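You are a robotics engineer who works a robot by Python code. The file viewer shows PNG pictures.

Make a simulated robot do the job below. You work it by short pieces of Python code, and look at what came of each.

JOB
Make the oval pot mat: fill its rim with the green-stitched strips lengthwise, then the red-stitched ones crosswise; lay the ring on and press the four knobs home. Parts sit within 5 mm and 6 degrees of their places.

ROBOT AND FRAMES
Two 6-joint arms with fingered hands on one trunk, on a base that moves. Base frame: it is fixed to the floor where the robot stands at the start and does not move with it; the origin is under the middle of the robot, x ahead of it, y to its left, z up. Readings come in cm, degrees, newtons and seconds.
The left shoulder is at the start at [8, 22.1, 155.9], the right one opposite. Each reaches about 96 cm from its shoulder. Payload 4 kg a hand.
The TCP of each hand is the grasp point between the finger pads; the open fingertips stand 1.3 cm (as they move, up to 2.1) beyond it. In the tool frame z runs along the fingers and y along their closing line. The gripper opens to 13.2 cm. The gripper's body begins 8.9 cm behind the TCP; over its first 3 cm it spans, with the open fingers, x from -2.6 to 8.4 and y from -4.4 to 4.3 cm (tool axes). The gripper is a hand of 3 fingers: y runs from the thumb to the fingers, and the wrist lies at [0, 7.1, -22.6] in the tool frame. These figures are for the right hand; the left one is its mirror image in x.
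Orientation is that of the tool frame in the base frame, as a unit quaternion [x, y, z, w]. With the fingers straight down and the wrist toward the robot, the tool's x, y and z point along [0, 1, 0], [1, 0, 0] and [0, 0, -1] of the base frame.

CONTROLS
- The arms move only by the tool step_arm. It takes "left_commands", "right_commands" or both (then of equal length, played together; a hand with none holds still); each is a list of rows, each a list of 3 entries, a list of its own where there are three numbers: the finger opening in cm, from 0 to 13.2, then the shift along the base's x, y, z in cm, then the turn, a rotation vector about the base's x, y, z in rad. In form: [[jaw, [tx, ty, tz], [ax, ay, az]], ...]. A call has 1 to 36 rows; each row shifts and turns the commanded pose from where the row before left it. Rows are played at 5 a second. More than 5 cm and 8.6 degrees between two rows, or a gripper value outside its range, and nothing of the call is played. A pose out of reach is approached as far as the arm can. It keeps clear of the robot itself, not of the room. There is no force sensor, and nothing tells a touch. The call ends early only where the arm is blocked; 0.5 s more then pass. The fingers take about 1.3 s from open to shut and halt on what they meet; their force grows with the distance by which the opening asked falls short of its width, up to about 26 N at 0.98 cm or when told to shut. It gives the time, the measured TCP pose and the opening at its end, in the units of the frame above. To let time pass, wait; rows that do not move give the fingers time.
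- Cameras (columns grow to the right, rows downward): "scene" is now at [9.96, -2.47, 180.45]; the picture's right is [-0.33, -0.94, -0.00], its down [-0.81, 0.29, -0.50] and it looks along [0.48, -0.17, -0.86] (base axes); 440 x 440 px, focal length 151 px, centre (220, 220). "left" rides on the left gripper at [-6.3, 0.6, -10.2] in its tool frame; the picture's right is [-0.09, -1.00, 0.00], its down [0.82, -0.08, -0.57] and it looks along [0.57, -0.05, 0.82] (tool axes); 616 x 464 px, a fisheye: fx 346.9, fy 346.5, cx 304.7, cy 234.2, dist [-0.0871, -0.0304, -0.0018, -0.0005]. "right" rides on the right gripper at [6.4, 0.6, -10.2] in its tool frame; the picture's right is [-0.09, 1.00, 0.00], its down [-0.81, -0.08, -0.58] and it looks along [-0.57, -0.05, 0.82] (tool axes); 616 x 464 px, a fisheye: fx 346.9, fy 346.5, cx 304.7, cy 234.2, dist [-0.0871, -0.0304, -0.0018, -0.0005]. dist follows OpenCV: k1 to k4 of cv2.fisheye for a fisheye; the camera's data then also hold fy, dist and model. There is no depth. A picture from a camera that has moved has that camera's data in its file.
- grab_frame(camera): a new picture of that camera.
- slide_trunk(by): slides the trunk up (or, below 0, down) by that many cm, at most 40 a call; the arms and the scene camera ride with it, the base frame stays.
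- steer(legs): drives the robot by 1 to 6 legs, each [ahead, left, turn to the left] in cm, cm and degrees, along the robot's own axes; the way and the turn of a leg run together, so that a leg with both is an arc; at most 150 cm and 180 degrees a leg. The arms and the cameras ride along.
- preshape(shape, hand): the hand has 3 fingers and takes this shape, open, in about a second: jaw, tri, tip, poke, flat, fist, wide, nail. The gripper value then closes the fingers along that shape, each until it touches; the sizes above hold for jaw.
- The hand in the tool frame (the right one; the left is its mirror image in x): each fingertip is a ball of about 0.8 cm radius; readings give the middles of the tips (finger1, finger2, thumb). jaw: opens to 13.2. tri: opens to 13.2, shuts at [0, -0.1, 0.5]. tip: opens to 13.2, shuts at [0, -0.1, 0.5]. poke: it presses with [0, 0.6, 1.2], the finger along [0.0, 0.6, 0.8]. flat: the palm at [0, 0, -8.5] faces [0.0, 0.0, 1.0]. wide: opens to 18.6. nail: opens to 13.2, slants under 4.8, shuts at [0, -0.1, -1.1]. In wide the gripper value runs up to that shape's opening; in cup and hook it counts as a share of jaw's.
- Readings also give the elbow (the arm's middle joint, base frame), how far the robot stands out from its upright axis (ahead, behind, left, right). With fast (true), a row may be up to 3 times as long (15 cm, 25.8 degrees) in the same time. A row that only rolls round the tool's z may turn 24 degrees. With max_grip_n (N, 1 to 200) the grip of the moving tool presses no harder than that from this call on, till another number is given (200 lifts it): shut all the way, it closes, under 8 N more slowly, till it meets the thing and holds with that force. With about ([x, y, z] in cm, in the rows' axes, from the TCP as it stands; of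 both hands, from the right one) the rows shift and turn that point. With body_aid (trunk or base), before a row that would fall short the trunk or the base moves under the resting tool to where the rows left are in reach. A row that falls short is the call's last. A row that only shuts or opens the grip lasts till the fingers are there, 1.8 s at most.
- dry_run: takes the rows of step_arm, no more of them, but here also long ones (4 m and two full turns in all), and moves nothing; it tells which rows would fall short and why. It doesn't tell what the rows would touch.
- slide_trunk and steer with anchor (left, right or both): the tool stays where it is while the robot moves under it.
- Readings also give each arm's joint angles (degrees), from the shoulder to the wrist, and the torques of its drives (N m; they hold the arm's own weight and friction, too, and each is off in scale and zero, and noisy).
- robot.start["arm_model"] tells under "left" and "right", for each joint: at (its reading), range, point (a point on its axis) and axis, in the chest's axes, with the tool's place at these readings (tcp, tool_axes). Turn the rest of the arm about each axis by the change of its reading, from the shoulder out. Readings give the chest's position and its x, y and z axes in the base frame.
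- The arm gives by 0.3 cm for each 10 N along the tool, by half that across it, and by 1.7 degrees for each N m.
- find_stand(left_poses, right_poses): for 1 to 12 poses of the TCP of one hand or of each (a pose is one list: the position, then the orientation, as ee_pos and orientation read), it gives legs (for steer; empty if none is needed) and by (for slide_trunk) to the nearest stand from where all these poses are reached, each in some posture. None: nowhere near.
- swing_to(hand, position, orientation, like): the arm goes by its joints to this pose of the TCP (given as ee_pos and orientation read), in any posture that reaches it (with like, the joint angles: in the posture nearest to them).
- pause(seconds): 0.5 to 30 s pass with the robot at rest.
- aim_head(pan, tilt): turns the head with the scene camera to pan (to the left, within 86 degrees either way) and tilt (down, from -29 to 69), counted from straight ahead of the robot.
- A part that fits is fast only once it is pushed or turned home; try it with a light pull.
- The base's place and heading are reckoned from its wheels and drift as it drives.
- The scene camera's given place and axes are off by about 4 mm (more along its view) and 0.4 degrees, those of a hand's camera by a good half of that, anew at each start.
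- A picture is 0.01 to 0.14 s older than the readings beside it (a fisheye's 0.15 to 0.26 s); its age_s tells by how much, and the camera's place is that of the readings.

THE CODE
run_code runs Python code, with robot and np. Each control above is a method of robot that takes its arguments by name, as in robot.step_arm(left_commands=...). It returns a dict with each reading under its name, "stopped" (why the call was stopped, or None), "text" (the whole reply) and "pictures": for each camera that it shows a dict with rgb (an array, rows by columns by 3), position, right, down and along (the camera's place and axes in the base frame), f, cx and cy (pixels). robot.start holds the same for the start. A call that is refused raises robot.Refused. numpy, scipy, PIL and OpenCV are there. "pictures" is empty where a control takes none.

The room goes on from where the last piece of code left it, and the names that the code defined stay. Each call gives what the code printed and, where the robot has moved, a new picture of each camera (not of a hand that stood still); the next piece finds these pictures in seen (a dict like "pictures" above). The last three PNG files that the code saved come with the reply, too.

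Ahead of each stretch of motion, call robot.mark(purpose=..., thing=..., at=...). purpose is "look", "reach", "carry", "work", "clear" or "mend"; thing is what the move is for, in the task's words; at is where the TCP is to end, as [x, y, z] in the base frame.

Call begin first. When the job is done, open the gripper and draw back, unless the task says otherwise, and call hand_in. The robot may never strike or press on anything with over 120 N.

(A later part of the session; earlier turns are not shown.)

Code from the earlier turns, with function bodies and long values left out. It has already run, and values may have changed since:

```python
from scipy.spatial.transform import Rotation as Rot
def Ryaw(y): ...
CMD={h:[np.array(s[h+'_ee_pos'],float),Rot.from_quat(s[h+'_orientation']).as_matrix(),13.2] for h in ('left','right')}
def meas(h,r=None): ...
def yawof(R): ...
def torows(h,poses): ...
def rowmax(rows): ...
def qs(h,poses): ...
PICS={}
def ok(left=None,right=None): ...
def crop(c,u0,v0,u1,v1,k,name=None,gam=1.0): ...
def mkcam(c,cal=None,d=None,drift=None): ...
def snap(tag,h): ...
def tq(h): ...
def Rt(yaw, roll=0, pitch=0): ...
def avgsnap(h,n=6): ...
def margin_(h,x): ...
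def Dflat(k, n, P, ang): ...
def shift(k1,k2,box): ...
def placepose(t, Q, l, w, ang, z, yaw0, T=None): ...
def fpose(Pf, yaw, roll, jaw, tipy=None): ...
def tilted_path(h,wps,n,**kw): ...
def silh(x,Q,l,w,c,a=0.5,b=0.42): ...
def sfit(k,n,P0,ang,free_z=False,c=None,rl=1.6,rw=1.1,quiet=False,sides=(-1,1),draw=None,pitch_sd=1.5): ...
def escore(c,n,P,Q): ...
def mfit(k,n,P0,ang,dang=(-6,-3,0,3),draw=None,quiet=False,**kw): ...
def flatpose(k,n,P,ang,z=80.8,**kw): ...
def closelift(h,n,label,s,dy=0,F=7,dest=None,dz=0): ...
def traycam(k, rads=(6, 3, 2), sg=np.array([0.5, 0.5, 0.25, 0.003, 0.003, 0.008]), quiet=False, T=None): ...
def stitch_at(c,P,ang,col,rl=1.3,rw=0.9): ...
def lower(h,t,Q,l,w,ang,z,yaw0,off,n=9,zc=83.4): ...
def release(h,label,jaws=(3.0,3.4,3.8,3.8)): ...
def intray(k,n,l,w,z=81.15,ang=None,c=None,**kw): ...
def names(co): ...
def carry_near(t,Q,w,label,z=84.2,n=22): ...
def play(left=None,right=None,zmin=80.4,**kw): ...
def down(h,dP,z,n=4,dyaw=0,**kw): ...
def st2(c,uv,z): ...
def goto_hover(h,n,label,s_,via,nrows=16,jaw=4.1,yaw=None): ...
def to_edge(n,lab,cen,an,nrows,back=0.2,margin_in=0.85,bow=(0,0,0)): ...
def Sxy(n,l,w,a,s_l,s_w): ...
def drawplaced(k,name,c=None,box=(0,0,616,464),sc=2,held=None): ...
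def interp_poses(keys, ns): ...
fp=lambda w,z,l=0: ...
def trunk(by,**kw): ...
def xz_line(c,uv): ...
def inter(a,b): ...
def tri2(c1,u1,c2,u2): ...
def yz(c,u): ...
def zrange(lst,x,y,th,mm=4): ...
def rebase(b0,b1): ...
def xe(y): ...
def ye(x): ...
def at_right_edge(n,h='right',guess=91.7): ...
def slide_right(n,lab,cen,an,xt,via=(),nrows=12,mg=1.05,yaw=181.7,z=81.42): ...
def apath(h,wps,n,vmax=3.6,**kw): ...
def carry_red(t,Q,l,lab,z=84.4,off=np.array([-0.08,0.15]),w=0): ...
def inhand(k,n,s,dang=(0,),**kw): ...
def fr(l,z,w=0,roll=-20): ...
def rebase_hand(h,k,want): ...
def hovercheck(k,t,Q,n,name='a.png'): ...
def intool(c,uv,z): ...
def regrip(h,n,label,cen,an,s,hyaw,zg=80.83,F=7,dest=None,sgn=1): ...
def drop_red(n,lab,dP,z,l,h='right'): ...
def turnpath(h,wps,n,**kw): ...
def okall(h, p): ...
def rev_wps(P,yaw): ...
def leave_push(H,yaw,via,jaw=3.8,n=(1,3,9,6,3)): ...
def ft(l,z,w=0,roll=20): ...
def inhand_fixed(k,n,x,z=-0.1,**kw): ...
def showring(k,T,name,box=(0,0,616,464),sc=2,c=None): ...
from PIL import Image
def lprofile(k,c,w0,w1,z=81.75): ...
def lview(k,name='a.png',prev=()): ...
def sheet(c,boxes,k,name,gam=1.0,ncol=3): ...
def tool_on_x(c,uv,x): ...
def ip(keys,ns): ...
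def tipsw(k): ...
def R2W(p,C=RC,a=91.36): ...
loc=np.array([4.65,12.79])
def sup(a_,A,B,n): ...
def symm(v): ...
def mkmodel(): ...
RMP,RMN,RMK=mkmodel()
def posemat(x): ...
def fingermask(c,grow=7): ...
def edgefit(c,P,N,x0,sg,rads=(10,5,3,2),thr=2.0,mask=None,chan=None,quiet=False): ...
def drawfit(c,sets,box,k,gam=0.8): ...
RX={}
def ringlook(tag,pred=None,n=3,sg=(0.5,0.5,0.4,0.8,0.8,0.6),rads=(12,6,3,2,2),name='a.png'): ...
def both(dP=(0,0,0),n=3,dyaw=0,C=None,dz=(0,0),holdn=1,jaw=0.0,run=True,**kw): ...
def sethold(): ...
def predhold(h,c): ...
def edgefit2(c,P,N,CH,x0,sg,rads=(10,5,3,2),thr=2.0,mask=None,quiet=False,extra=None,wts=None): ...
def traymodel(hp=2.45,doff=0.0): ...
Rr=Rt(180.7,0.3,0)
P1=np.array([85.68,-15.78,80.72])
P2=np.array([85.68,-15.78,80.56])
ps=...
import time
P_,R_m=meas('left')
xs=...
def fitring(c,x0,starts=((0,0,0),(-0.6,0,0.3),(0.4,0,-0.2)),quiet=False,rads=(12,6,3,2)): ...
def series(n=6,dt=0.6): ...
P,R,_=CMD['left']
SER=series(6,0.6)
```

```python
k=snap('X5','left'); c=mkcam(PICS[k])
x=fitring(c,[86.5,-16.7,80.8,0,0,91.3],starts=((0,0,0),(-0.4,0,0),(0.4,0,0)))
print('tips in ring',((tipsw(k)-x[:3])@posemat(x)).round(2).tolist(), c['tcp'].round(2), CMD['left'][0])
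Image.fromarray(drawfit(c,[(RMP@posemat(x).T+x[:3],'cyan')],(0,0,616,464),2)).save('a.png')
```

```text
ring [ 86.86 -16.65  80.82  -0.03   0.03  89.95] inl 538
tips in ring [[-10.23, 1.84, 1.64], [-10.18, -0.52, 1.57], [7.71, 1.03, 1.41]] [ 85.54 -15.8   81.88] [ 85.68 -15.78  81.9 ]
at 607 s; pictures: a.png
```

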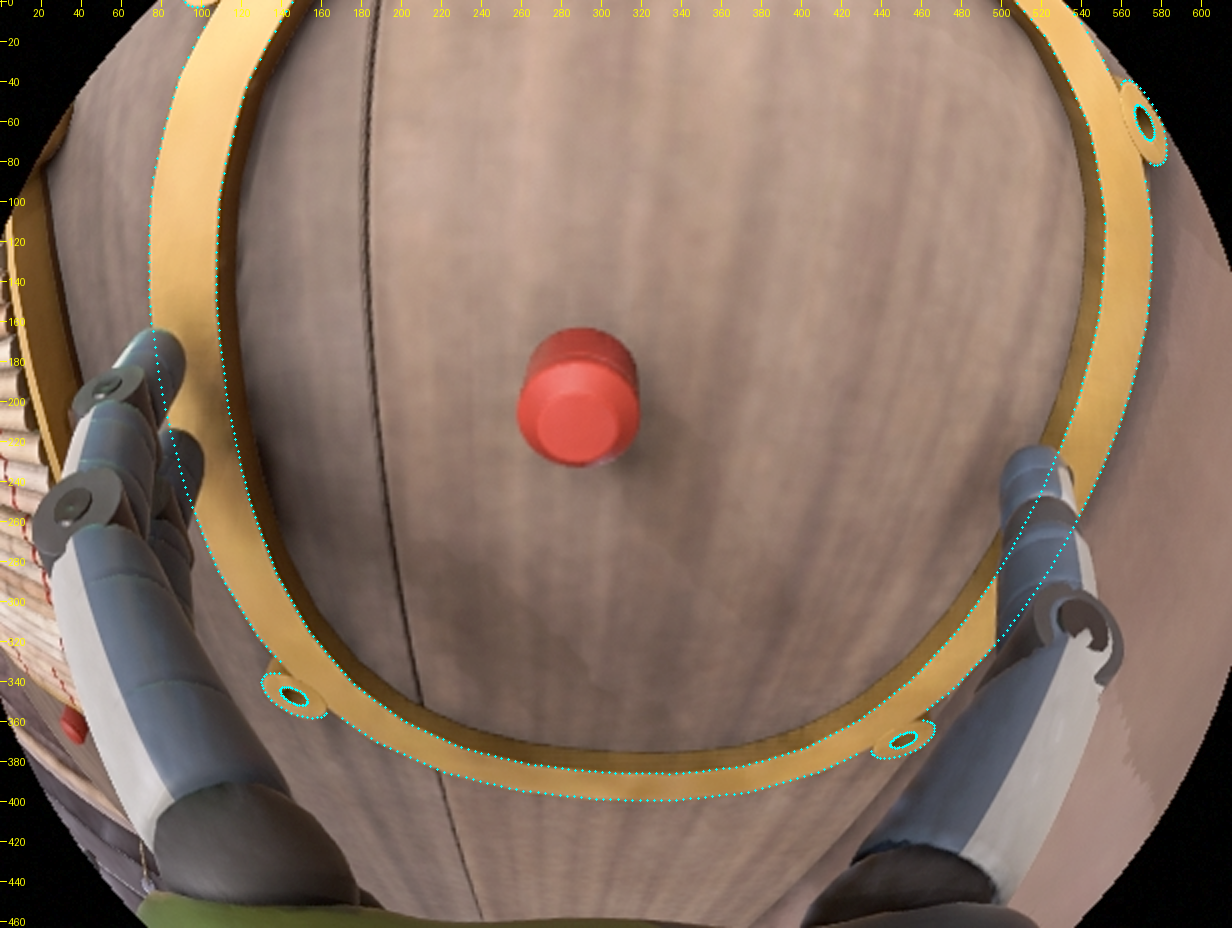

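```python
robot.mark(purpose='mend', thing='ring', at=[86.97,-15.65,81.9])
Rr=Rt(179.35,0.3,0); G=np.array([86.99,-15.66,0.])
Z=lambda z:G+[0,0,z]
ps=[(np.array([86.1,-15.75,81.9]),Rt(180.2,0.3,0),15.2),(np.array([86.8,-15.68,81.85]),Rt(179.6,0.3,0),14.7),(Z(81.7),Rr,14.7),(Z(81.35),Rr,14.7),(Z(81.0),Rr,14.9),(Z(80.72),Rr,15.2),(Z(80.6),Rr,15.65),(Z(80.54),Rr,16.15),(Z(80.52),Rr,16.15),(Z(80.54),Rr,16.15)]
play(left=ps); tq('left')
k=snap('X6','left'); c=mkcam(PICS[k]); x=fitring(c,[86.86,-16.65,80.8,0,0,90],starts=((0,0,0),))
print('tips in ring',((tipsw(k)-x[:3])@posemat(x)).round(2).tolist())
ps=[(Z(80.65),Rr,16.15),(Z(80.95),Rr,16.15),(Z(81.35),Rr,16.15),(Z(81.65),Rr,16.15),(Z(81.7),Rr,16.15)]
play(left=ps); tq('left')
SER=series(4,0.7)
for p in SER: fitring(mkcam(p),[86.86,-16.65,81.7,0,0,90],starts=((0,0,0),(0,0,-0.9),(-0.5,0,0.2)))
Image.fromarray(np.vstack([np.hstack([p['rgb'] for p in SER[:2]]),np.hstack([p['rgb'] for p in SER[2:4]])])).save('a.png')
```

```text
left cmd [ 86.99 -15.66  80.54] meas [86.81, -15.59, 80.48] tilt [-0.5  0.6] w 15.9 tips [[-1.24, 8.37, -0.18], [1.15, 8.36, -0.23], [-0.05, -8.65, -0.3]] tq [-1.87, 20.6, 0.33, 5.9, -0.03, 0.24, 0.04] t 609.8
ring [ 86.94 -16.56  80.69  -0.03  -0.16  89.83] inl 429
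tips in ring [[-8.5, 2.16, 0.1], [-8.48, -0.23, 0.13], [8.53, 1.04, 0.01]]
left cmd [ 86.99 -15.66  81.7 ] meas [86.95, -15.64, 81.41] tilt [-0.6  0.6] w 16.04 tips [[-1.17, 8.48, -0.22], [1.14, 8.42, -0.19], [0.07, -8.47, -0.31]] tq [-1.1, 23.67, 0.34, 6.61, -0.09, 0.34, -0.06] t 611.1
ring [ 86.91 -16.63  81.64   2.87   0.29  89.76] inl 448
ring [ 86.91 -16.63  81.64   2.87   0.29  89.76] inl 454
ring [ 86.91 -16.63  81.64   2.87   0.28  89.76] inl 455
ring [ 86.92 -16.63  81.64   2.87   0.29  89.76] inl 458
at 611 s; pictures: scene, left, a.png
```

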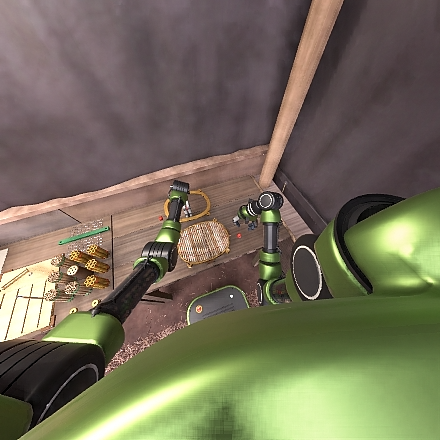

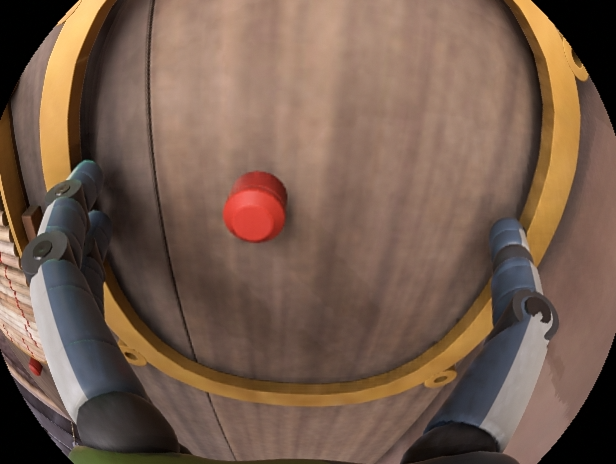

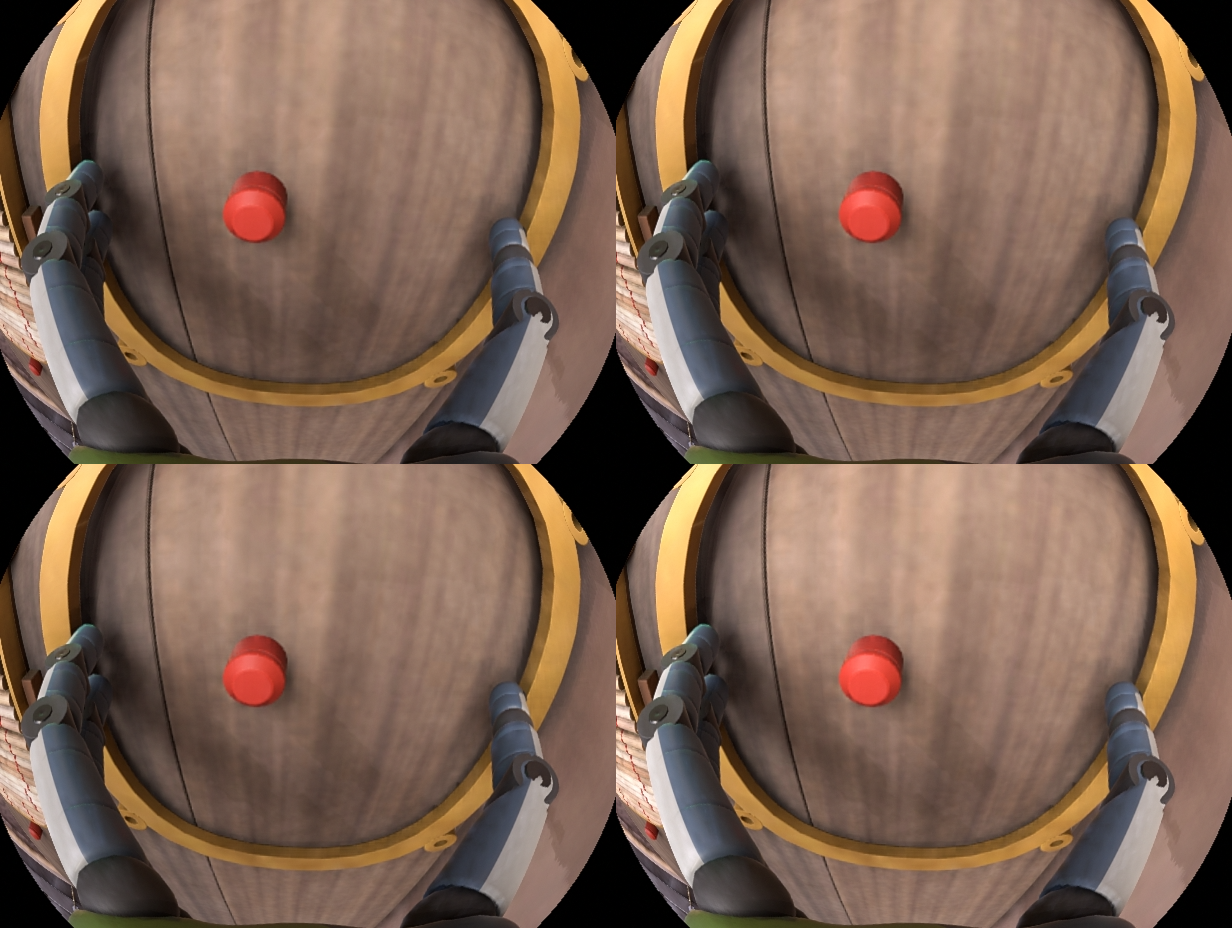

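```python
G2=np.array([87.02,-16.66,0.]); Z2=lambda z:G2+[0,0,z]
robot.mark(purpose='mend', thing='ring', at=[87.02,-16.66,81.9])
ps=[(Z(81.3),Rr,16.15),(Z(80.85),Rr,16.15),(Z(80.7),Rr,16.15),(Z(80.8),Rr,15.3),(Z(80.95)+[0,-0.1,0],Rr,14.9),(Z2(81.0)+[0,0.45,0],Rr,14.9),(Z2(80.95),Rr,14.9),(Z2(80.9),Rr,14.9)]
play(left=ps); tq('left')
k=snap('X7','left'); c=mkcam(PICS[k]); x=fitring(c,[86.9,-16.6,80.8,0,0,89.8],starts=((0,0,0),))
print('tips in ring',((tipsw(k)-x[:3])@posemat(x)).round(2).tolist(), 'tcp in ring',((c['tcp']-x[:3])@posemat(x)).round(2))
```

```text
left cmd [ 87.02 -16.66  80.9 ] meas [86.89, -16.64, 80.89] tilt [-0.6  0.6] w 14.74 tips [[-1.17, 8.14, 0.07], [1.24, 8.09, 0.12], [-0.01, -8.34, -0.14]] tq [-0.79, 22.79, 0.71, 5.97, -0.02, 0.32, -0.08] t 613.3
ring [ 86.92 -16.54  80.72  -0.28   0.06  89.73] inl 397
tips in ring [[-8.22, 0.99, 0.18], [-8.16, -1.42, 0.09], [8.27, -0.06, 0.23]] tcp in ring [-0.07 -0.12  0.16]
at 613 s; pictures: scene, left
```

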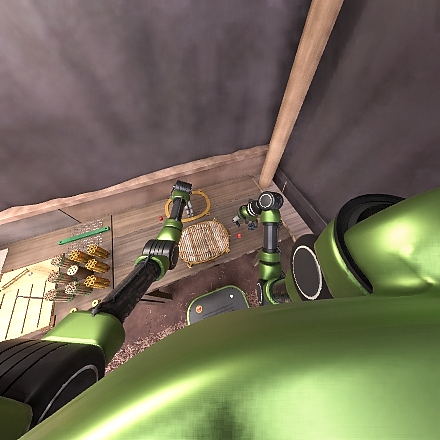

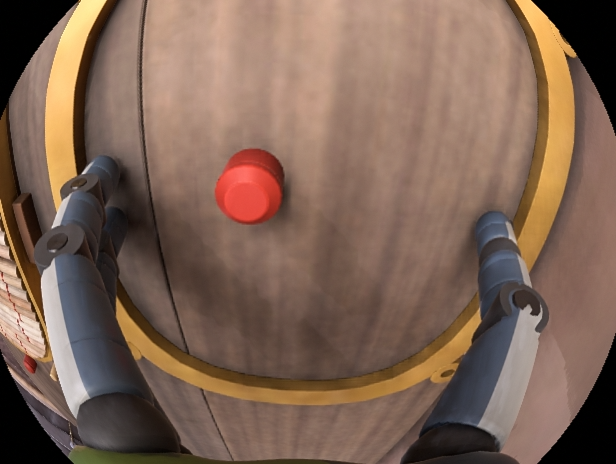

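```python
G2=np.array([87.03,-16.55,0.])
robot.mark(purpose='carry', thing='ring', at=[60.0,-19.2,82.8])
ps=[(Z2(80.7),Rr,15.25),(Z2(80.55),Rr,15.7),(Z2(80.45),Rr,16.2),(Z2(80.42),Rr,16.2),(Z2(80.44),Rr,16.2),(Z2(80.6),Rr,16.2),(Z2(80.95),Rr,16.2),(Z2(81.4),Rr,16.2),(Z2(81.8),Rr,16.2),(Z2(81.95),Rr,16.2),(Z2(81.97),Rr,16.2)]
play(left=ps); tq('left')
SER=series(3,0.7)
for p in SER: x=fitring(mkcam(p),[86.92,-16.55,82.0,0,0,89.8],starts=((0,0,0),(0,0,-1.2),(-0.5,0,0.2)))
k=snap('X8','left'); c=mkcam(PICS[k])
print('tips in ring',((tipsw(k)-x[:3])@posemat(x)).round(2).tolist(), 'tcp in ring',((c['tcp']-x[:3])@posemat(x)).round(2))
```

```text
left cmd [ 87.03 -16.55  81.97] meas [87.08, -16.55, 82.01] tilt [-0.9  0.6] w 16.01 tips [[-1.21, 8.46, -0.24], [1.22, 8.45, -0.16], [0.05, -8.63, -0.27]] tq [-1.29, 23.83, 0.15, 6.48, -0.11, 0.34, -0.03] t 616.2
ring [ 87.09 -16.51  81.77  -1.06  -0.    89.93] inl 437
ring [ 87.09 -16.51  81.77  -1.06  -0.01  89.94] inl 438
ring [ 87.09 -16.52  81.77  -1.06  -0.    89.93] inl 438
tips in ring [[-8.58, 1.12, 0.62], [-8.57, -1.31, 0.47], [8.51, -0.09, 0.36]] tcp in ring [-0.12 -0.06  0.22]
at 616 s; pictures: scene, left
```

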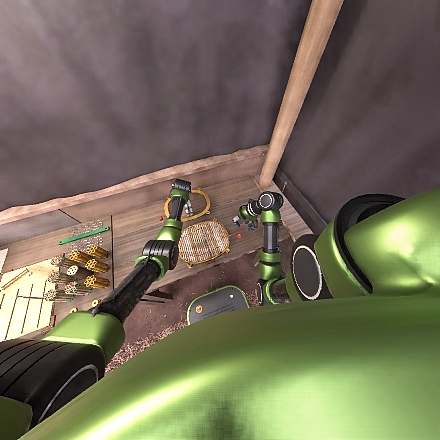

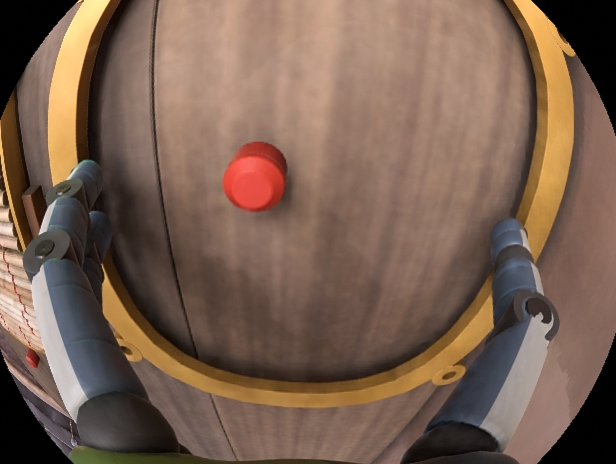

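```python
robot.mark(purpose='mend', thing='ring', at=[87.03,-16.55,81.95])
ps=[(Z2(81.55),Rr,16.2),(Z2(81.05),Rr,16.2),(Z2(80.7),Rr,16.2),(Z2(80.5),Rr,16.2),(Z2(80.45),Rr,16.2)]
play(left=ps); tq('left')
def ringrel(tag,x0,starts=((0,0,0),)):
    k=snap(tag,'left'); c=mkcam(PICS[k]); x=fitring(c,x0,starts=starts)
    print('tips in ring',((tipsw(k)-x[:3])@posemat(x)).round(2).tolist(), 'tcp in ring',((c['tcp']-x[:3])@posemat(x)).round(2))
    return k,c,x
k,c,x=ringrel('X9',[87.05,-16.55,80.75,0,0,89.9])
ps=[(Z2(80.6),Rr,16.2),(Z2(80.95),Rr,16.2),(Z2(81.4),Rr,16.2),(Z2(81.8),Rr,16.2),(Z2(81.95),Rr,16.2),(Z2(81.97),Rr,16.2)]
play(left=ps); tq('left')
k,c,x=ringrel('X10',[87.05,-16.55,82.1,0,0,89.9],starts=((0,0,0),(0,0,-0.5),(0,0,-1.2)))
```

```text
left cmd [ 87.03 -16.55  80.45] meas [86.98, -16.64, 80.99] tilt [-0.4  0.6] w 16.0 tips [[-1.12, 8.59, -0.3], [1.13, 8.58, -0.27], [-0.06, -8.51, -0.32]] tq [-0.59, 16.15, 0.68, 2.91, -0.15, 0.15, 0.15] t 617.8
ring [ 86.99 -16.63  80.88  -0.    -0.    89.89] inl 442
tips in ring [[-8.61, 1.06, 0.55], [-8.6, -1.19, 0.49], [8.49, 0.05, 0.42]] tcp in ring [-0.02 -0.03  0.17]
left cmd [ 87.03 -16.55  81.97] meas [86.9, -16.69, 81.76] tilt [-0.7  0.6] w 14.71 tips [[-1.12, 8.59, -0.3], [1.13, 8.58, -0.27], [0.04, -8.52, 0.03]] tq [-1.36, 22.46, 0.37, 6.5, -0.17, 0.35, 0.05] t 619.7
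ring [ 86.86 -16.55  81.63  -1.93   1.1   89.91] inl 361
tips in ring [[-8.58, 0.96, 0.5], [-8.56, -1.29, 0.37], [8.54, -0.15, 0.23]] tcp in ring [ 0.02 -0.13  0.21]
at 620 s; pictures: scene, left
```

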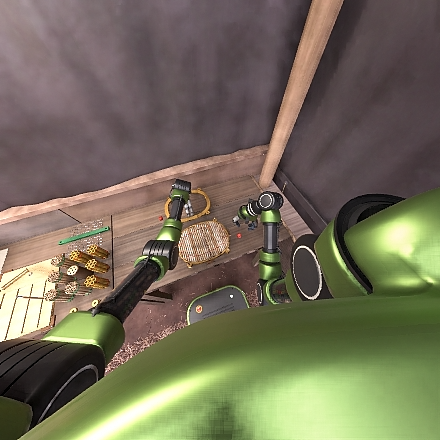

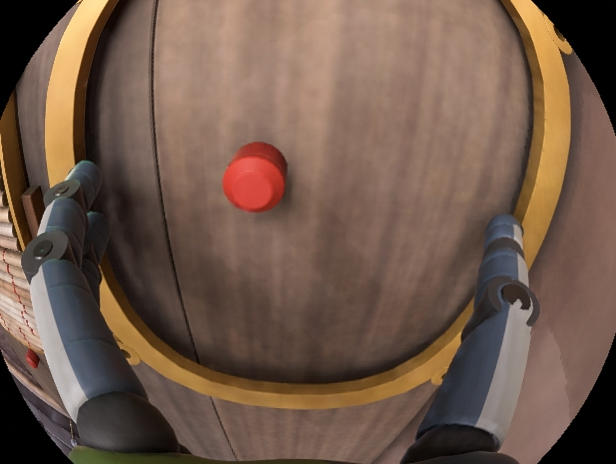

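```python
SER=series(6,0.6)
for p in SER: x=fitring(mkcam(p),[86.86,-16.55,81.7,-1.5,0.5,89.9],starts=((0,0,0),(-0.6,0,0.3),(0.4,0,-0.1)))
Image.fromarray(np.vstack([np.hstack([p['rgb'] for p in SER[:3]]),np.hstack([p['rgb'] for p in SER[3:6]])])).save('a.png')
```

```text
ring [ 86.79 -16.56  81.57  -0.07   0.26  89.81] inl 382
ring [ 86.66 -16.58  81.69  -0.08   0.17  89.8 ] inl 397
ring [ 87.1  -16.56  81.53  -0.12  -0.64  89.83] inl 336
ring [ 86.44 -16.58  81.76  -0.1    0.72  89.82] inl 391
ring [ 86.72 -16.56  81.55  -0.12   0.63  89.83] inl 375
ring [ 86.83 -16.56  81.54  -0.14   0.31  89.83] inl 371
at 625 s; pictures: a.png
```

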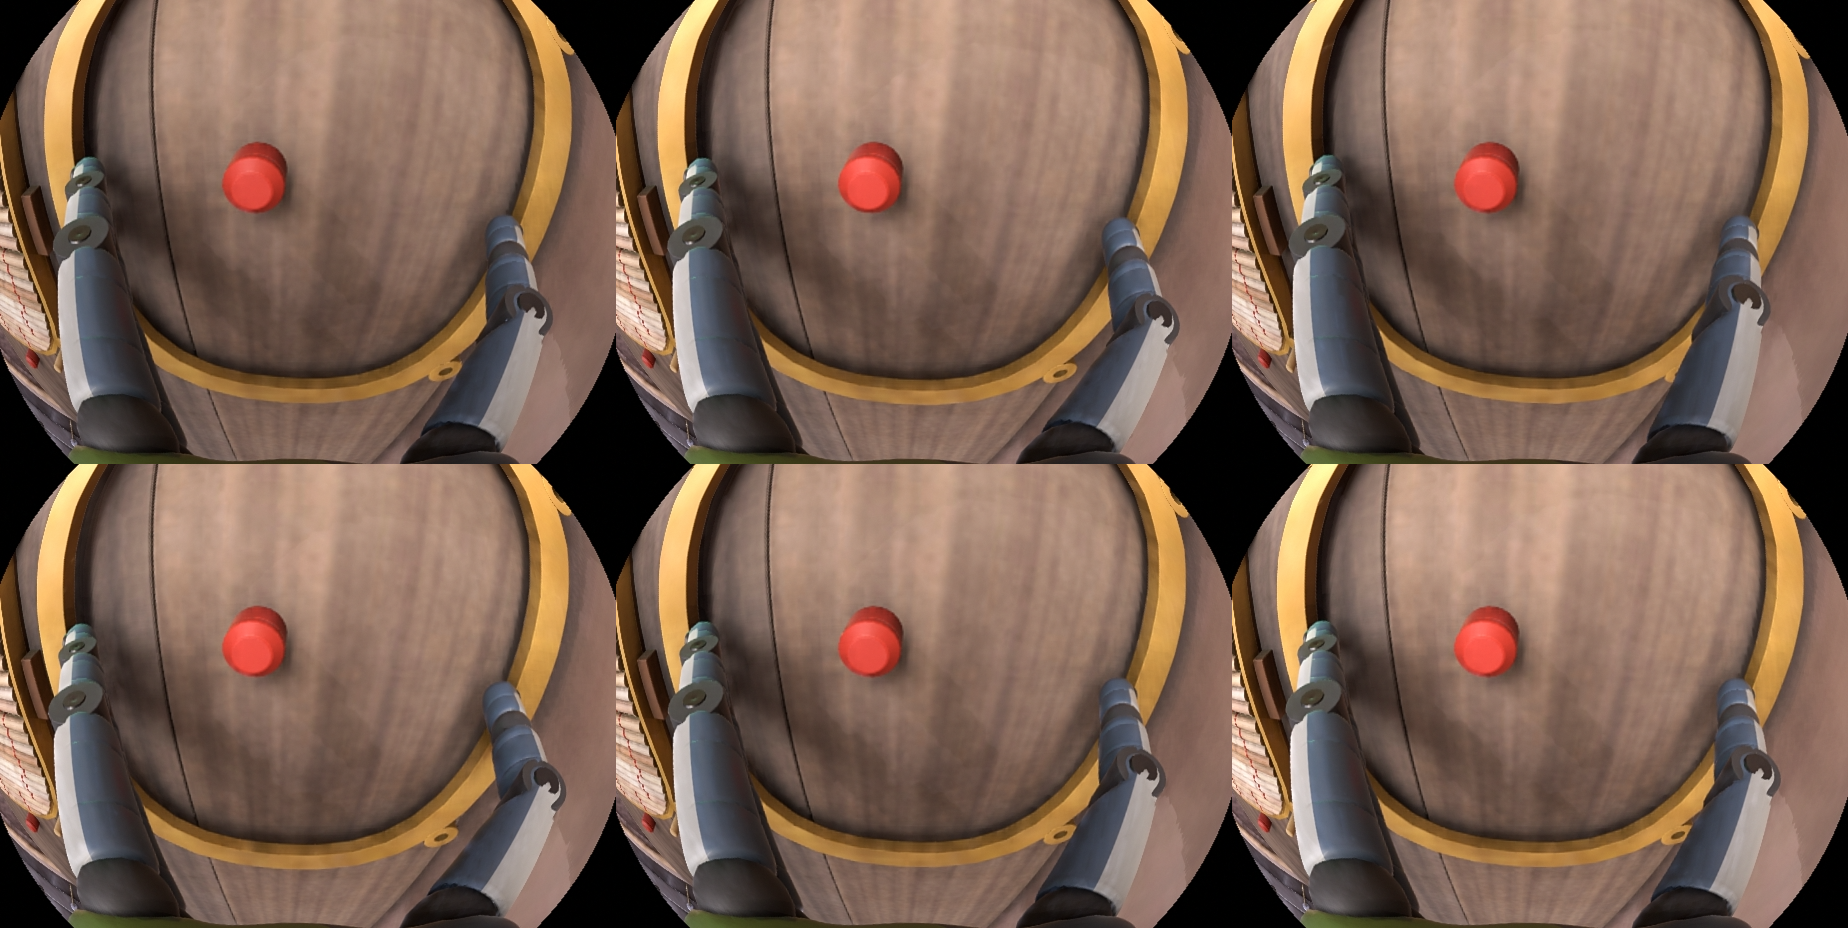

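```python
robot.mark(purpose='mend', thing='ring', at=[87.0,-16.55,80.55])
ps=[(Z2(81.6),Rr,16.2),(Z2(81.2),Rr,16.2),(Z2(81.0),Rr,16.2),(Z2(81.0)+[0,0,0.02],Rr,14.6),(Z2(81.05),Rr,14.4),(Z2(81.0),Rr,14.4),(Z2(80.95),Rr,14.6),(Z2(80.9),Rr,14.7)]
play(left=ps); tq('left')
k,c,x=ringrel('Y1',[86.9,-16.55,80.75,0,0,89.9],starts=((0,0,0),(-0.5,0,0),(0.5,0,0)))
```

```text
left cmd [ 87.03 -16.55  80.9 ] meas [86.93, -16.56, 80.93] tilt [-0.6  0.6] w 14.5 tips [[-1.23, 8.12, 0.07], [1.19, 8.11, 0.11], [0.04, -8.26, 0.02]] tq [-1.95, 21.76, 0.63, 5.3, -0.05, 0.33, 0.08] t 628.1
ring [ 87.38 -16.45  80.86  -0.28  -0.1   89.71] inl 388
tips in ring [[-8.55, 1.04, 0.09], [-8.53, -1.38, 0.01], [7.83, -0.15, -0.07]] tcp in ring [-0.43 -0.15  0.05]
at 628 s; pictures: scene, left
```

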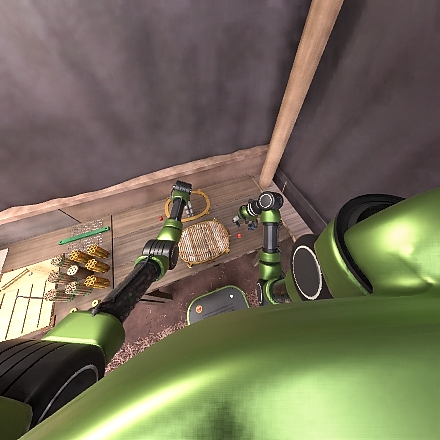

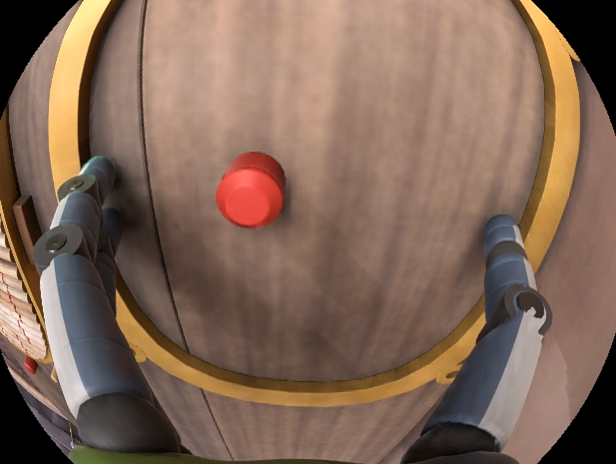

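```python
G2=np.array([87.2,-16.4,0.])
ps=[(Z2(80.85)-[0.05,0.05,0],Rr,15.2),(Z2(80.74),Rr,15.65),(Z2(80.64),Rr,16.1),(Z2(80.61),Rr,16.1),(Z2(80.63),Rr,16.1),(Z2(80.66),Rr,16.1)]
play(left=ps); tq('left')
k,c,x=ringrel('Y2',[87.15,-16.45,80.8,0,0,89.7])
```

```text
left cmd [ 87.2  -16.4   80.66] meas [87.21, -16.51, 80.6] tilt [-0.7  0.6] w 15.87 tips [[-1.22, 8.46, -0.13], [1.21, 8.39, -0.07], [0.04, -8.57, -0.34]] tq [-2.22, 22.39, 0.68, 6.61, -0.15, 0.25, 0.05] t 629.9
ring [ 87.31 -16.49  80.86  -0.18  -0.06  89.66] inl 404
tips in ring [[-8.66, 1.11, 0.03], [-8.58, -1.32, -0.06], [8.38, -0.04, 0.0]] tcp in ring [-0.2  -0.05 -0.23]
at 630 s; pictures: scene, left
```

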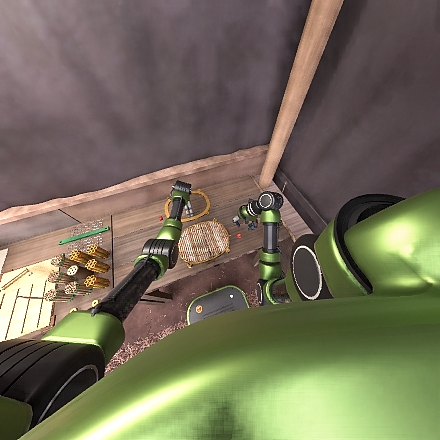

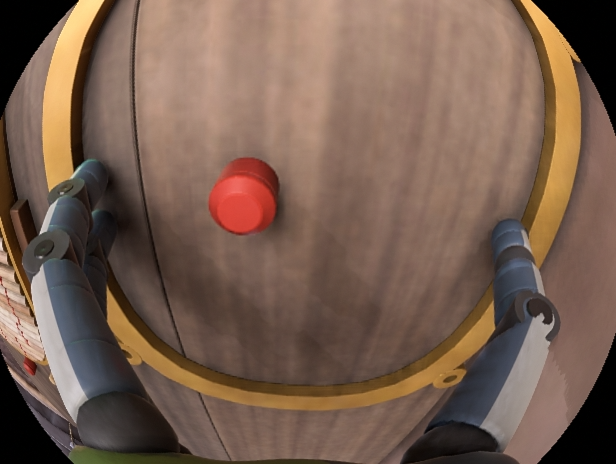

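```python
robot.mark(purpose='carry', thing='ring', at=[60.0,-19.2,82.8])
ps=[(Z2(80.8),Rr,16.1),(Z2(81.05)-[0.05,0,0],Rr,16.1),(Z2(81.45)-[0.15,0,0],Rr,16.1),(Z2(81.8)-[0.25,0,0],Rr,16.1),(Z2(81.9)-[0.3,0,0],Rr,16.1),(Z2(81.9)-[0.3,0,0],Rr,16.1)]
play(left=ps); tq('left')
k,c,x=ringrel('Y3',[87.0,-16.45,82.0,0,0,89.7],starts=((0,0,0),(0,0,-0.5),(0,0,-1.2)))
```

```text
left cmd [ 86.9 -16.4  81.9] meas [86.9, -16.35, 81.8] tilt [-0.7  0.6] w 15.93 tips [[-1.21, 8.45, -0.22], [1.2, 8.47, -0.16], [0.04, -8.57, -0.34]] tq [-1.38, 23.37, 0.57, 7.51, -0.06, 0.25, 0.01] t 631.8
ring [ 86.86 -16.34  81.95  -0.64   0.44  89.64] inl 403
tips in ring [[-8.53, 1.07, 0.11], [-8.54, -1.34, -0.0], [8.49, -0.08, 0.1]] tcp in ring [-0.08 -0.08 -0.19]
at 632 s; pictures: scene, left
```

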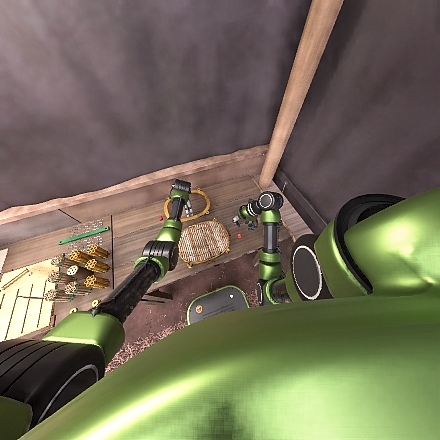

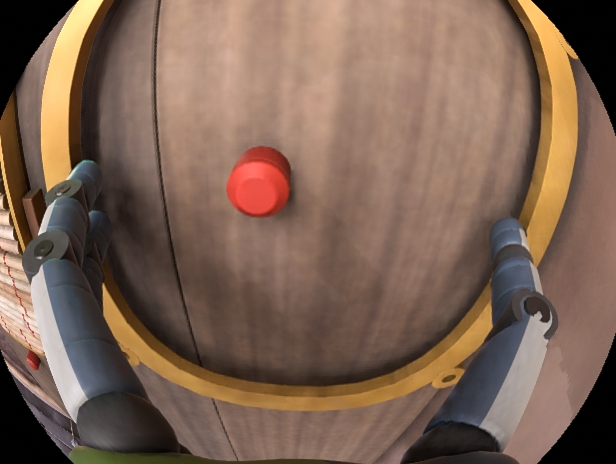

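```python
def poseto(h,x_now,x_want,frac=1.0):
    # the commanded pose that takes a held thing from pose x_now to x_want
    dR=Rot.from_matrix(posemat(x_want)@posemat(x_now).T); Q=Rot.from_rotvec(dR.as_rotvec()*frac).as_matrix()
    P,R,j=CMD[h]; return (x_now[:3]+frac*(np.array(x_want[:3])-x_now[:3])+Q@(P-x_now[:3]),Q@R,j)
tgt=poseto('left',x,np.array([59.95,-19.2,85.85,0,0,91.4]))
print(tgt[0], yawof(tgt[1]))
P0,R0_,_=CMD['left']
from scipy.spatial.transform import Slerp
sl=Slerp([0,1],Rot.from_matrix([R0_,tgt[1]]))
ps=[]; n=17
for i in range(1,n+1):
    t=i/n; uz=min(1,t/0.36); uz=uz*uz*(3-2*uz); ux=np.clip((t-0.12)/0.86,0,1); ux=ux*ux*(3-2*ux); ud=np.clip((t-0.8)/0.2,0,1); ud=ud*ud*(3-2*ud)
    z=P0[2]+uz*(86.5-P0[2])+ud*(tgt[0][2]-86.5); xy=P0[:2]+ux*(tgt[0][:2]-P0[:2])
    ps.append((np.r_[xy,z],sl(ux).as_matrix(),16.1))
ps+=[ps[-1]]
print(np.array([p[0] for p in ps]).round(1).T)
if ok(left=ps):
    play(left=ps); tq('left')
    k,c,x=ringrel('Y4',[59.95,-19.2,85.85,0,0,91.4],starts=((0,0,0),(0,0,-0.4)))
    kr=snap('Y4','right')
    Image.fromarray(PICS[k]['rgb']).resize((1232,928),Image.LANCZOS).save('a.png')
    crop(PICS[kr],0,60,300,360,4,'b.png')
```

```text
[ 59.99313506 -19.26092368  85.79849038] -178.88505273319933
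[[ 86.9  86.9  86.6  85.6  84.   82.   79.7  77.1  74.4  71.7  69.   66.5  64.2  62.3  61.   60.2  60.   60. ]
 [-16.4 -16.4 -16.4 -16.5 -16.7 -16.9 -17.2 -17.4 -17.7 -18.  -18.3 -18.6 -18.8 -19.  -19.2 -19.2 -19.3 -19.3]
 [ 82.2  83.1  84.1  85.2  86.1  86.5  86.5  86.5  86.5  86.5  86.5  86.5  86.5  86.5  86.2  85.9  85.8  85.8]]
left cmd [ 59.99 -19.26  85.8 ] meas [59.88, -19.33, 85.6] tilt [-0.3  1.2] w 16.01 tips [[-1.15, 8.87, -0.32], [1.22, 8.92, -0.43], [-0.03, -8.98, -0.51]] tq [-1.25, 11.46, 0.03, 6.36, -0.19, 0.25, -0.06] t 636.0
ring [ 60.29 -19.41  86.23   2.72   0.19  90.87] inl 72
tips in ring [[-9.34, 1.06, -0.31], [-9.36, -1.31, -0.14], [8.52, 0.16, -0.14]] tcp in ring [-0.46  0.01 -0.62]
at 636 s; pictures: scene, left, a.png, b.png
```

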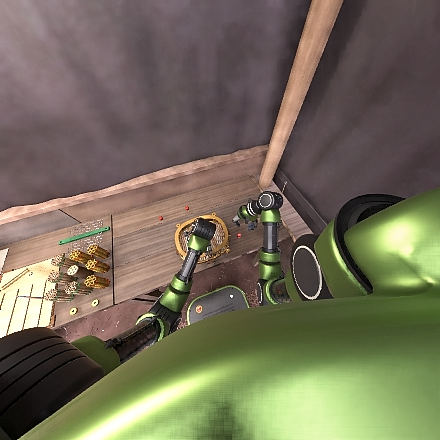

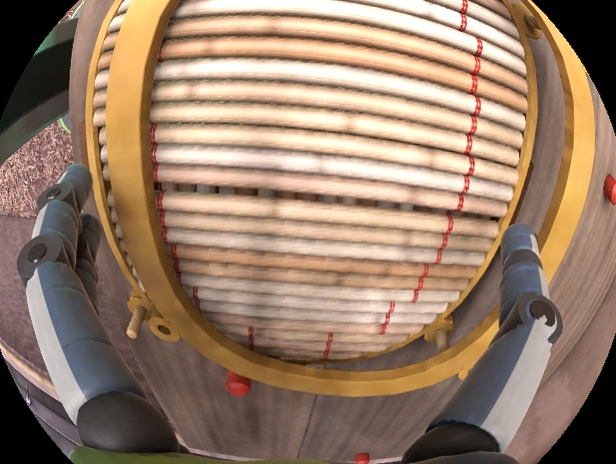

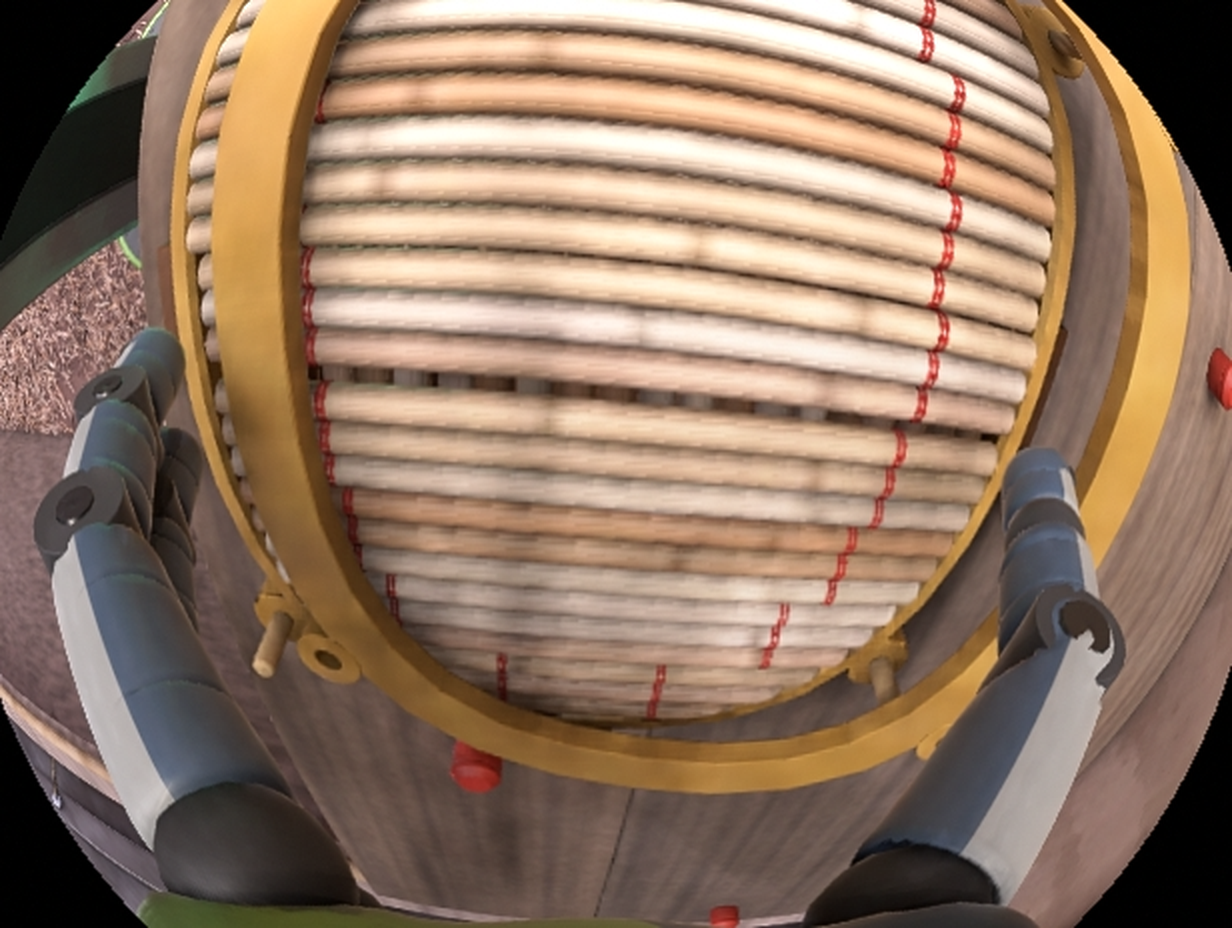

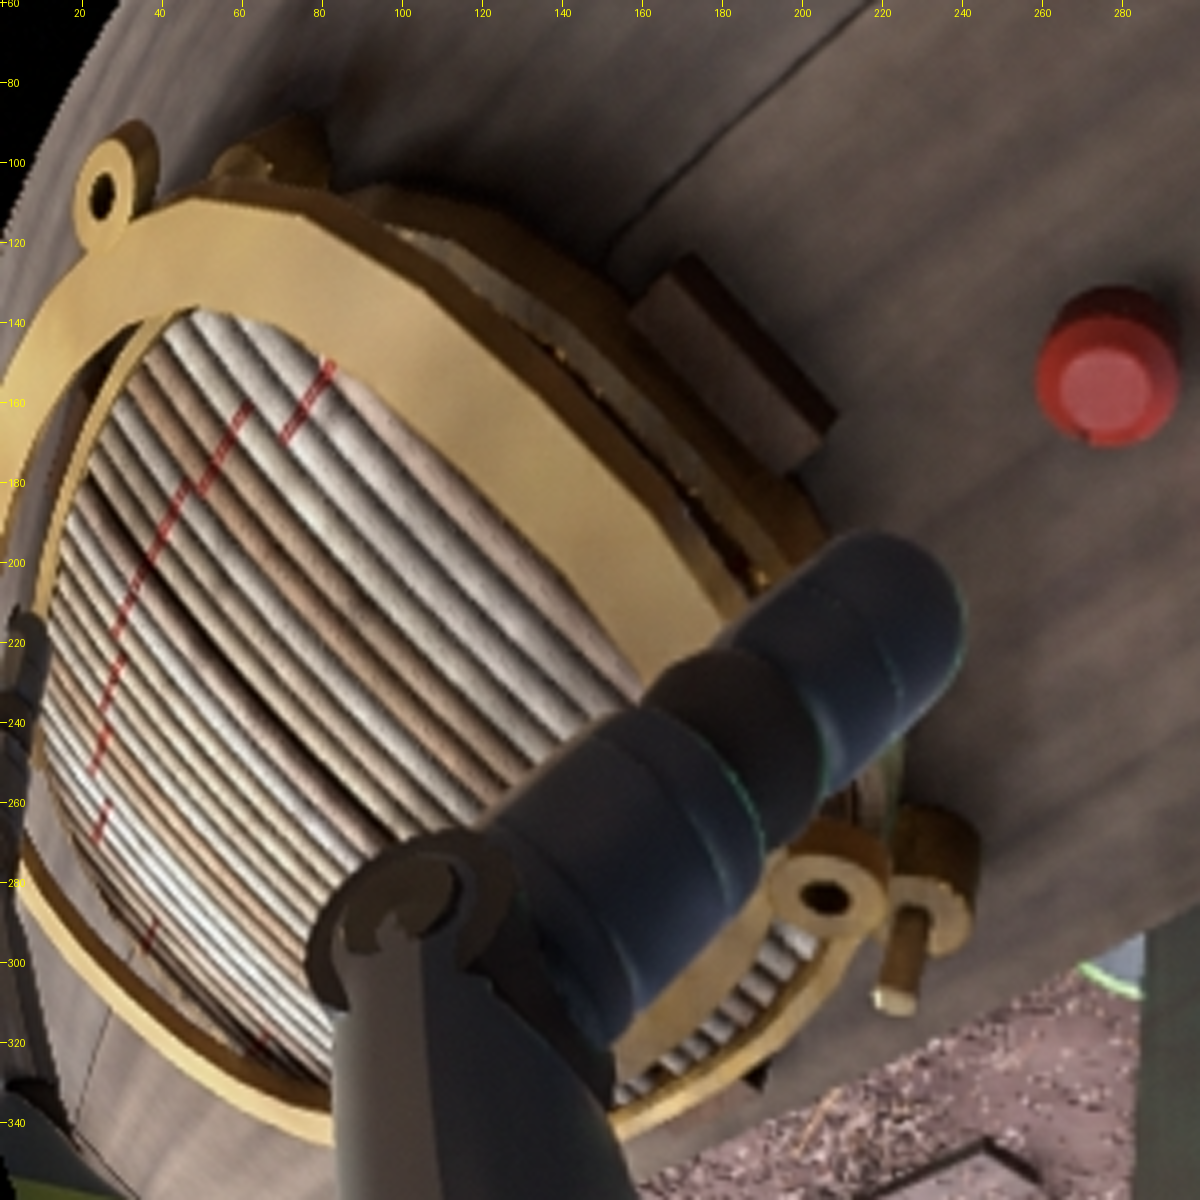

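```python
ims=[]
for h in ('left','right'):
    k='Y4_'+h[0]; PICS[k]['rgb']=avgsnap(h,5); c=mkcam(PICS[k]); best=None
    for dx in (2.0,2.4,2.8):
        for dy in (-0.4,0.2):
          for zz,tl in ((84.2,-7),(84.5,-8)):
            x,inf=edgefit(c,RMP,RMN,[59.95+dx,-19.1+dy,zz,0,tl,91.4],(0.6,0.6,0.5,1.5,2.0,1.5),rads=(12,6,3,2),quiet=True)
            s=(np.abs(inf['r'])<0.5).sum()
            if best is None or s>best[0]: best=(s,x)
    x=best[1]; RX[h]=x; print(h,best[0],x.round(2))
    ims.append(drawfit(c,[(RMP@posemat(x).T+x[:3],'cyan')],(0,0,616,464) if h=='left' else (0,0,300,464),2))
Image.fromarray(np.hstack(ims)).save('a.png')
```

```text
left 440 [ 62.19 -19.15  84.36  -0.05  -6.09  90.86]
right 291 [ 62.12 -19.    84.47   0.19  -6.23  90.73]
at 636 s; pictures: a.png
```

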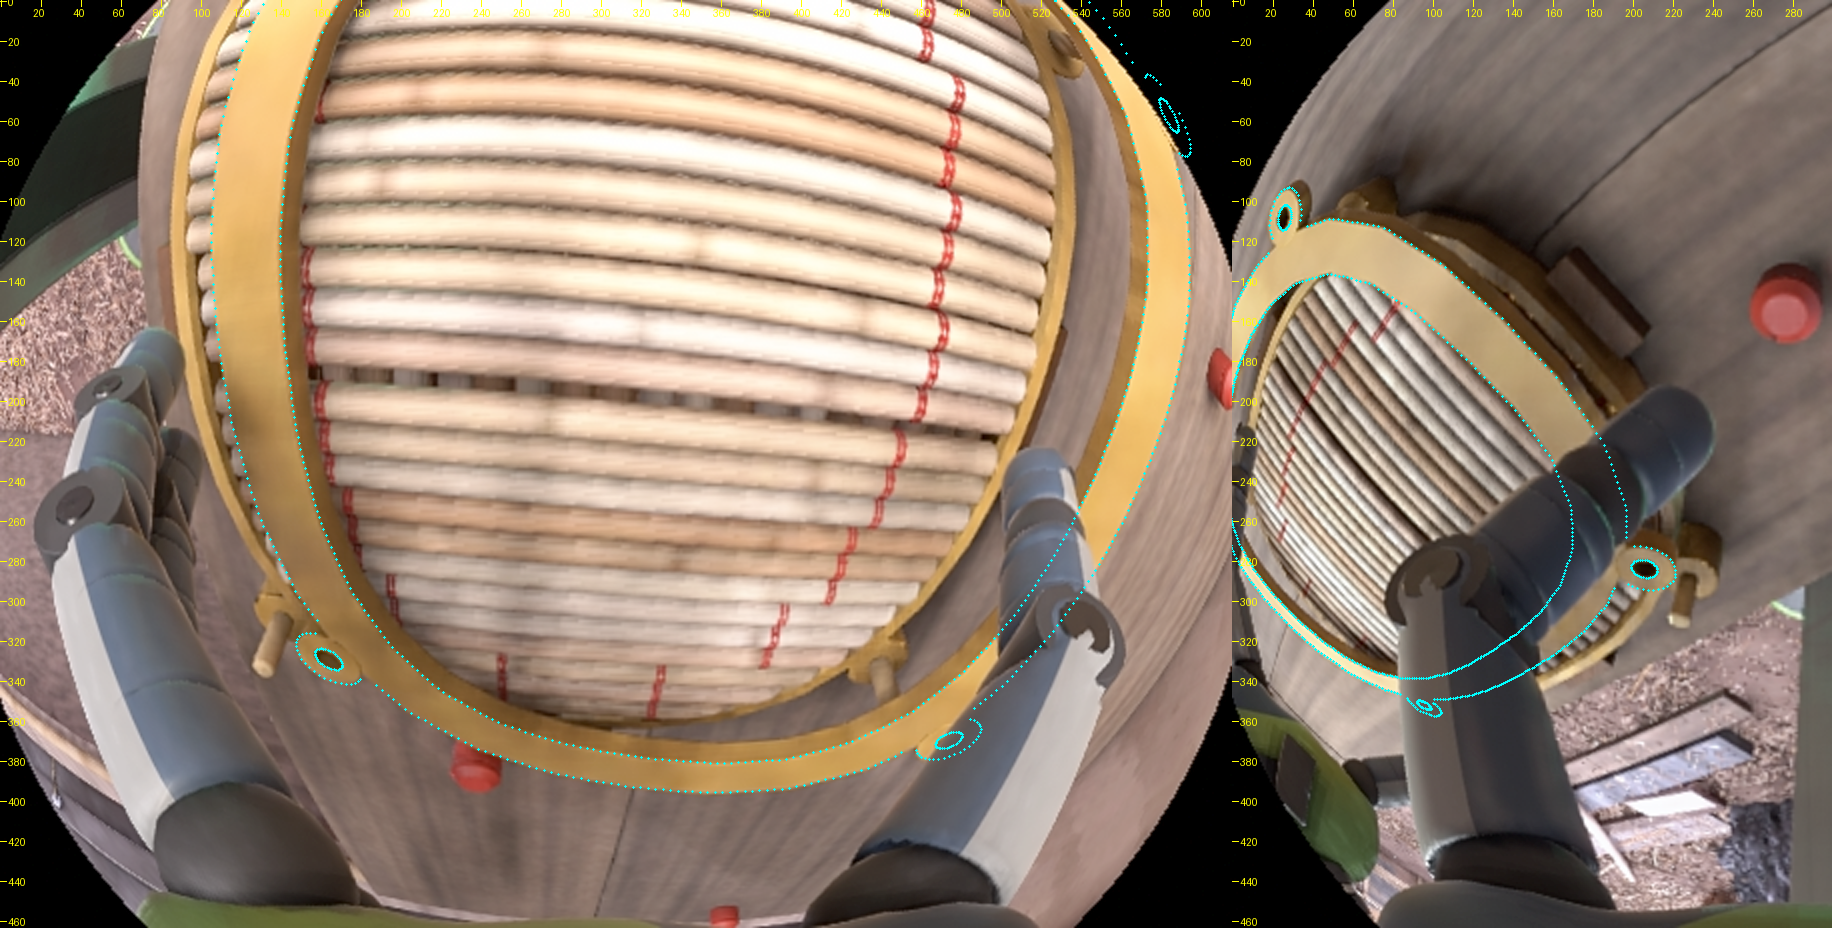

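```python
def gripat(h,x,up=0.15,jaw=3.6):
    Q=posemat(x); s=1 if h=='left' else -1
    return (x[:3]+Q@np.r_[s*loc,up], Q@Ryaw(247.5), jaw)
for h in ('left','right'):
    g=gripat(h,RX[h]); print(h,g[0].round(2))
```

```text
left [66.6  -6.29 84.99]
right [ 57.65 -31.85  84.08]
at 636 s; pictures: none, as the robot has not moved
```

```python
for dz in (4,8,12,16):
    s=''
    for h in ('left','right'):
        g=gripat(h,RX[h]); lv=gripat(h,np.array([60,-19.2,86,0,0,91.4]))
        for P,R,j in (g,(g[0]+[0,0,3],g[1],0),lv):
            q=qs(h,[(P-[0,0,dz],R,j)])[0]; s+=' | %s m%.0f L%.0f'%(h[0],margin_(h,q),q[7])
    print(dz,s)
```

```text
4  | l m14 L53 | l m10 L51 | l m7 L52 | r m29 L44 | r m25 L41 | r m22 L42
8  | l m19 L56 | l m15 L54 | l m12 L55 | r m35 L47 | r m30 L44 | r m27 L45
12  | l m24 L58 | l m20 L56 | l m17 L57 | r m41 L50 | r m37 L47 | r m32 L48
16  | l m29 L61 | l m25 L59 | l m23 L60 | r m46 L53 | r m42 L51 | r m37 L51
at 636 s; pictures: none, as the robot has not moved
```

```python
gl=gripat('left',RX['left']); gr=gripat('right',RX['right'])
robot.mark(purpose='mend', thing='ring', at=[float(v) for v in gl[0]])
trunk(6)
def above(g,d): return (g[0]-d*g[1][:,2],g[1],g[2])
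hl=above(gl,2.4); hr=above(gr,2.4)
hl=(hl[0],Rot.from_rotvec([0,0,-0.008]).as_matrix()@hl[1],hl[2])
P,R,j=CMD['left']
pl=ip([(P,R,16.1),(np.array([63.5,-12.0,90.5]),Ryaw(218),7.5),(hl[0]+[0,-0.3,1.2],hl[1],3.6),hl,hl],[5,5,2,1])
pr=ip([tuple(CMD['right']),(np.array([57.0,-35.5,92.0]),Ryaw(245),3.8),(hr[0]+[0,-0.1,1.2],hr[1],3.6),hr,hr],[5,5,2,1])
print([rowmax(torows(h,p)) for h,p in (('left',pl),('right',pr))])
if ok(left=pl,right=pr):
    play(left=pl,right=pr)
    ringlook('Y5',sg=(0.5,0.5,0.4,0.8,0.8,0.6))
```

```text
left cmd [ 59.99 -19.26  91.8 ] meas [ 59.82 -19.3   91.66]
right cmd [ 56.8 -41.   96.5] meas [ 56.91 -41.06  96.7 ]
chest [16.64, -14.72, 141.0] None
[(np.float64(1.63), np.float64(7.38)), (np.float64(1.42), np.float64(1.4))]
fit [ 62.13 -19.24  84.28  -0.09  -6.2   90.64] sd [0.02 0.   0.02 0.05 0.11 0.05] n 353 mad 0.19
left tcp [66.14 -6.5  87.25] tips in ring [[2.38, 10.86, 2.01], [4.61, 9.92, 1.96], [5.48, 15.13, 2.11]]
left cmd [66.35 -6.29 87.38] meas [66.12, -6.49, 87.2] tilt [ 5.5 -0.5] w 3.58 tips [[-1.22, 2.47, 0.55], [1.2, 2.49, 0.58], [0.03, -2.65, 0.38]] tq [-1.16, 11.16, 0.71, 6.28, -0.41, 0.05, 0.07] t 640.2
fit [ 62.19 -19.1   84.39   0.19  -6.18  90.65] sd [0.01 0.   0.02 0.05 0.09 0.05] n 390 mad 0.14
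right tcp [ 57.56 -31.86  86.6 ] tips in ring [[-4.35, -15.62, 2.2], [-6.57, -14.72, 2.24], [-3.52, -10.26, 2.35]]
right cmd [ 57.39 -31.86  86.46] meas [57.52, -31.78, 86.57] tilt [6.  0.4] w 3.54 tips [[1.25, 2.65, 0.55], [-1.15, 2.65, 0.52], [0.0, -2.63, 0.4]] tq [1.17, 2.21, -1.14, 7.17, 0.83, 0.53, -0.01] t 640.2
at 640 s; pictures: scene, right, left, a.png
```

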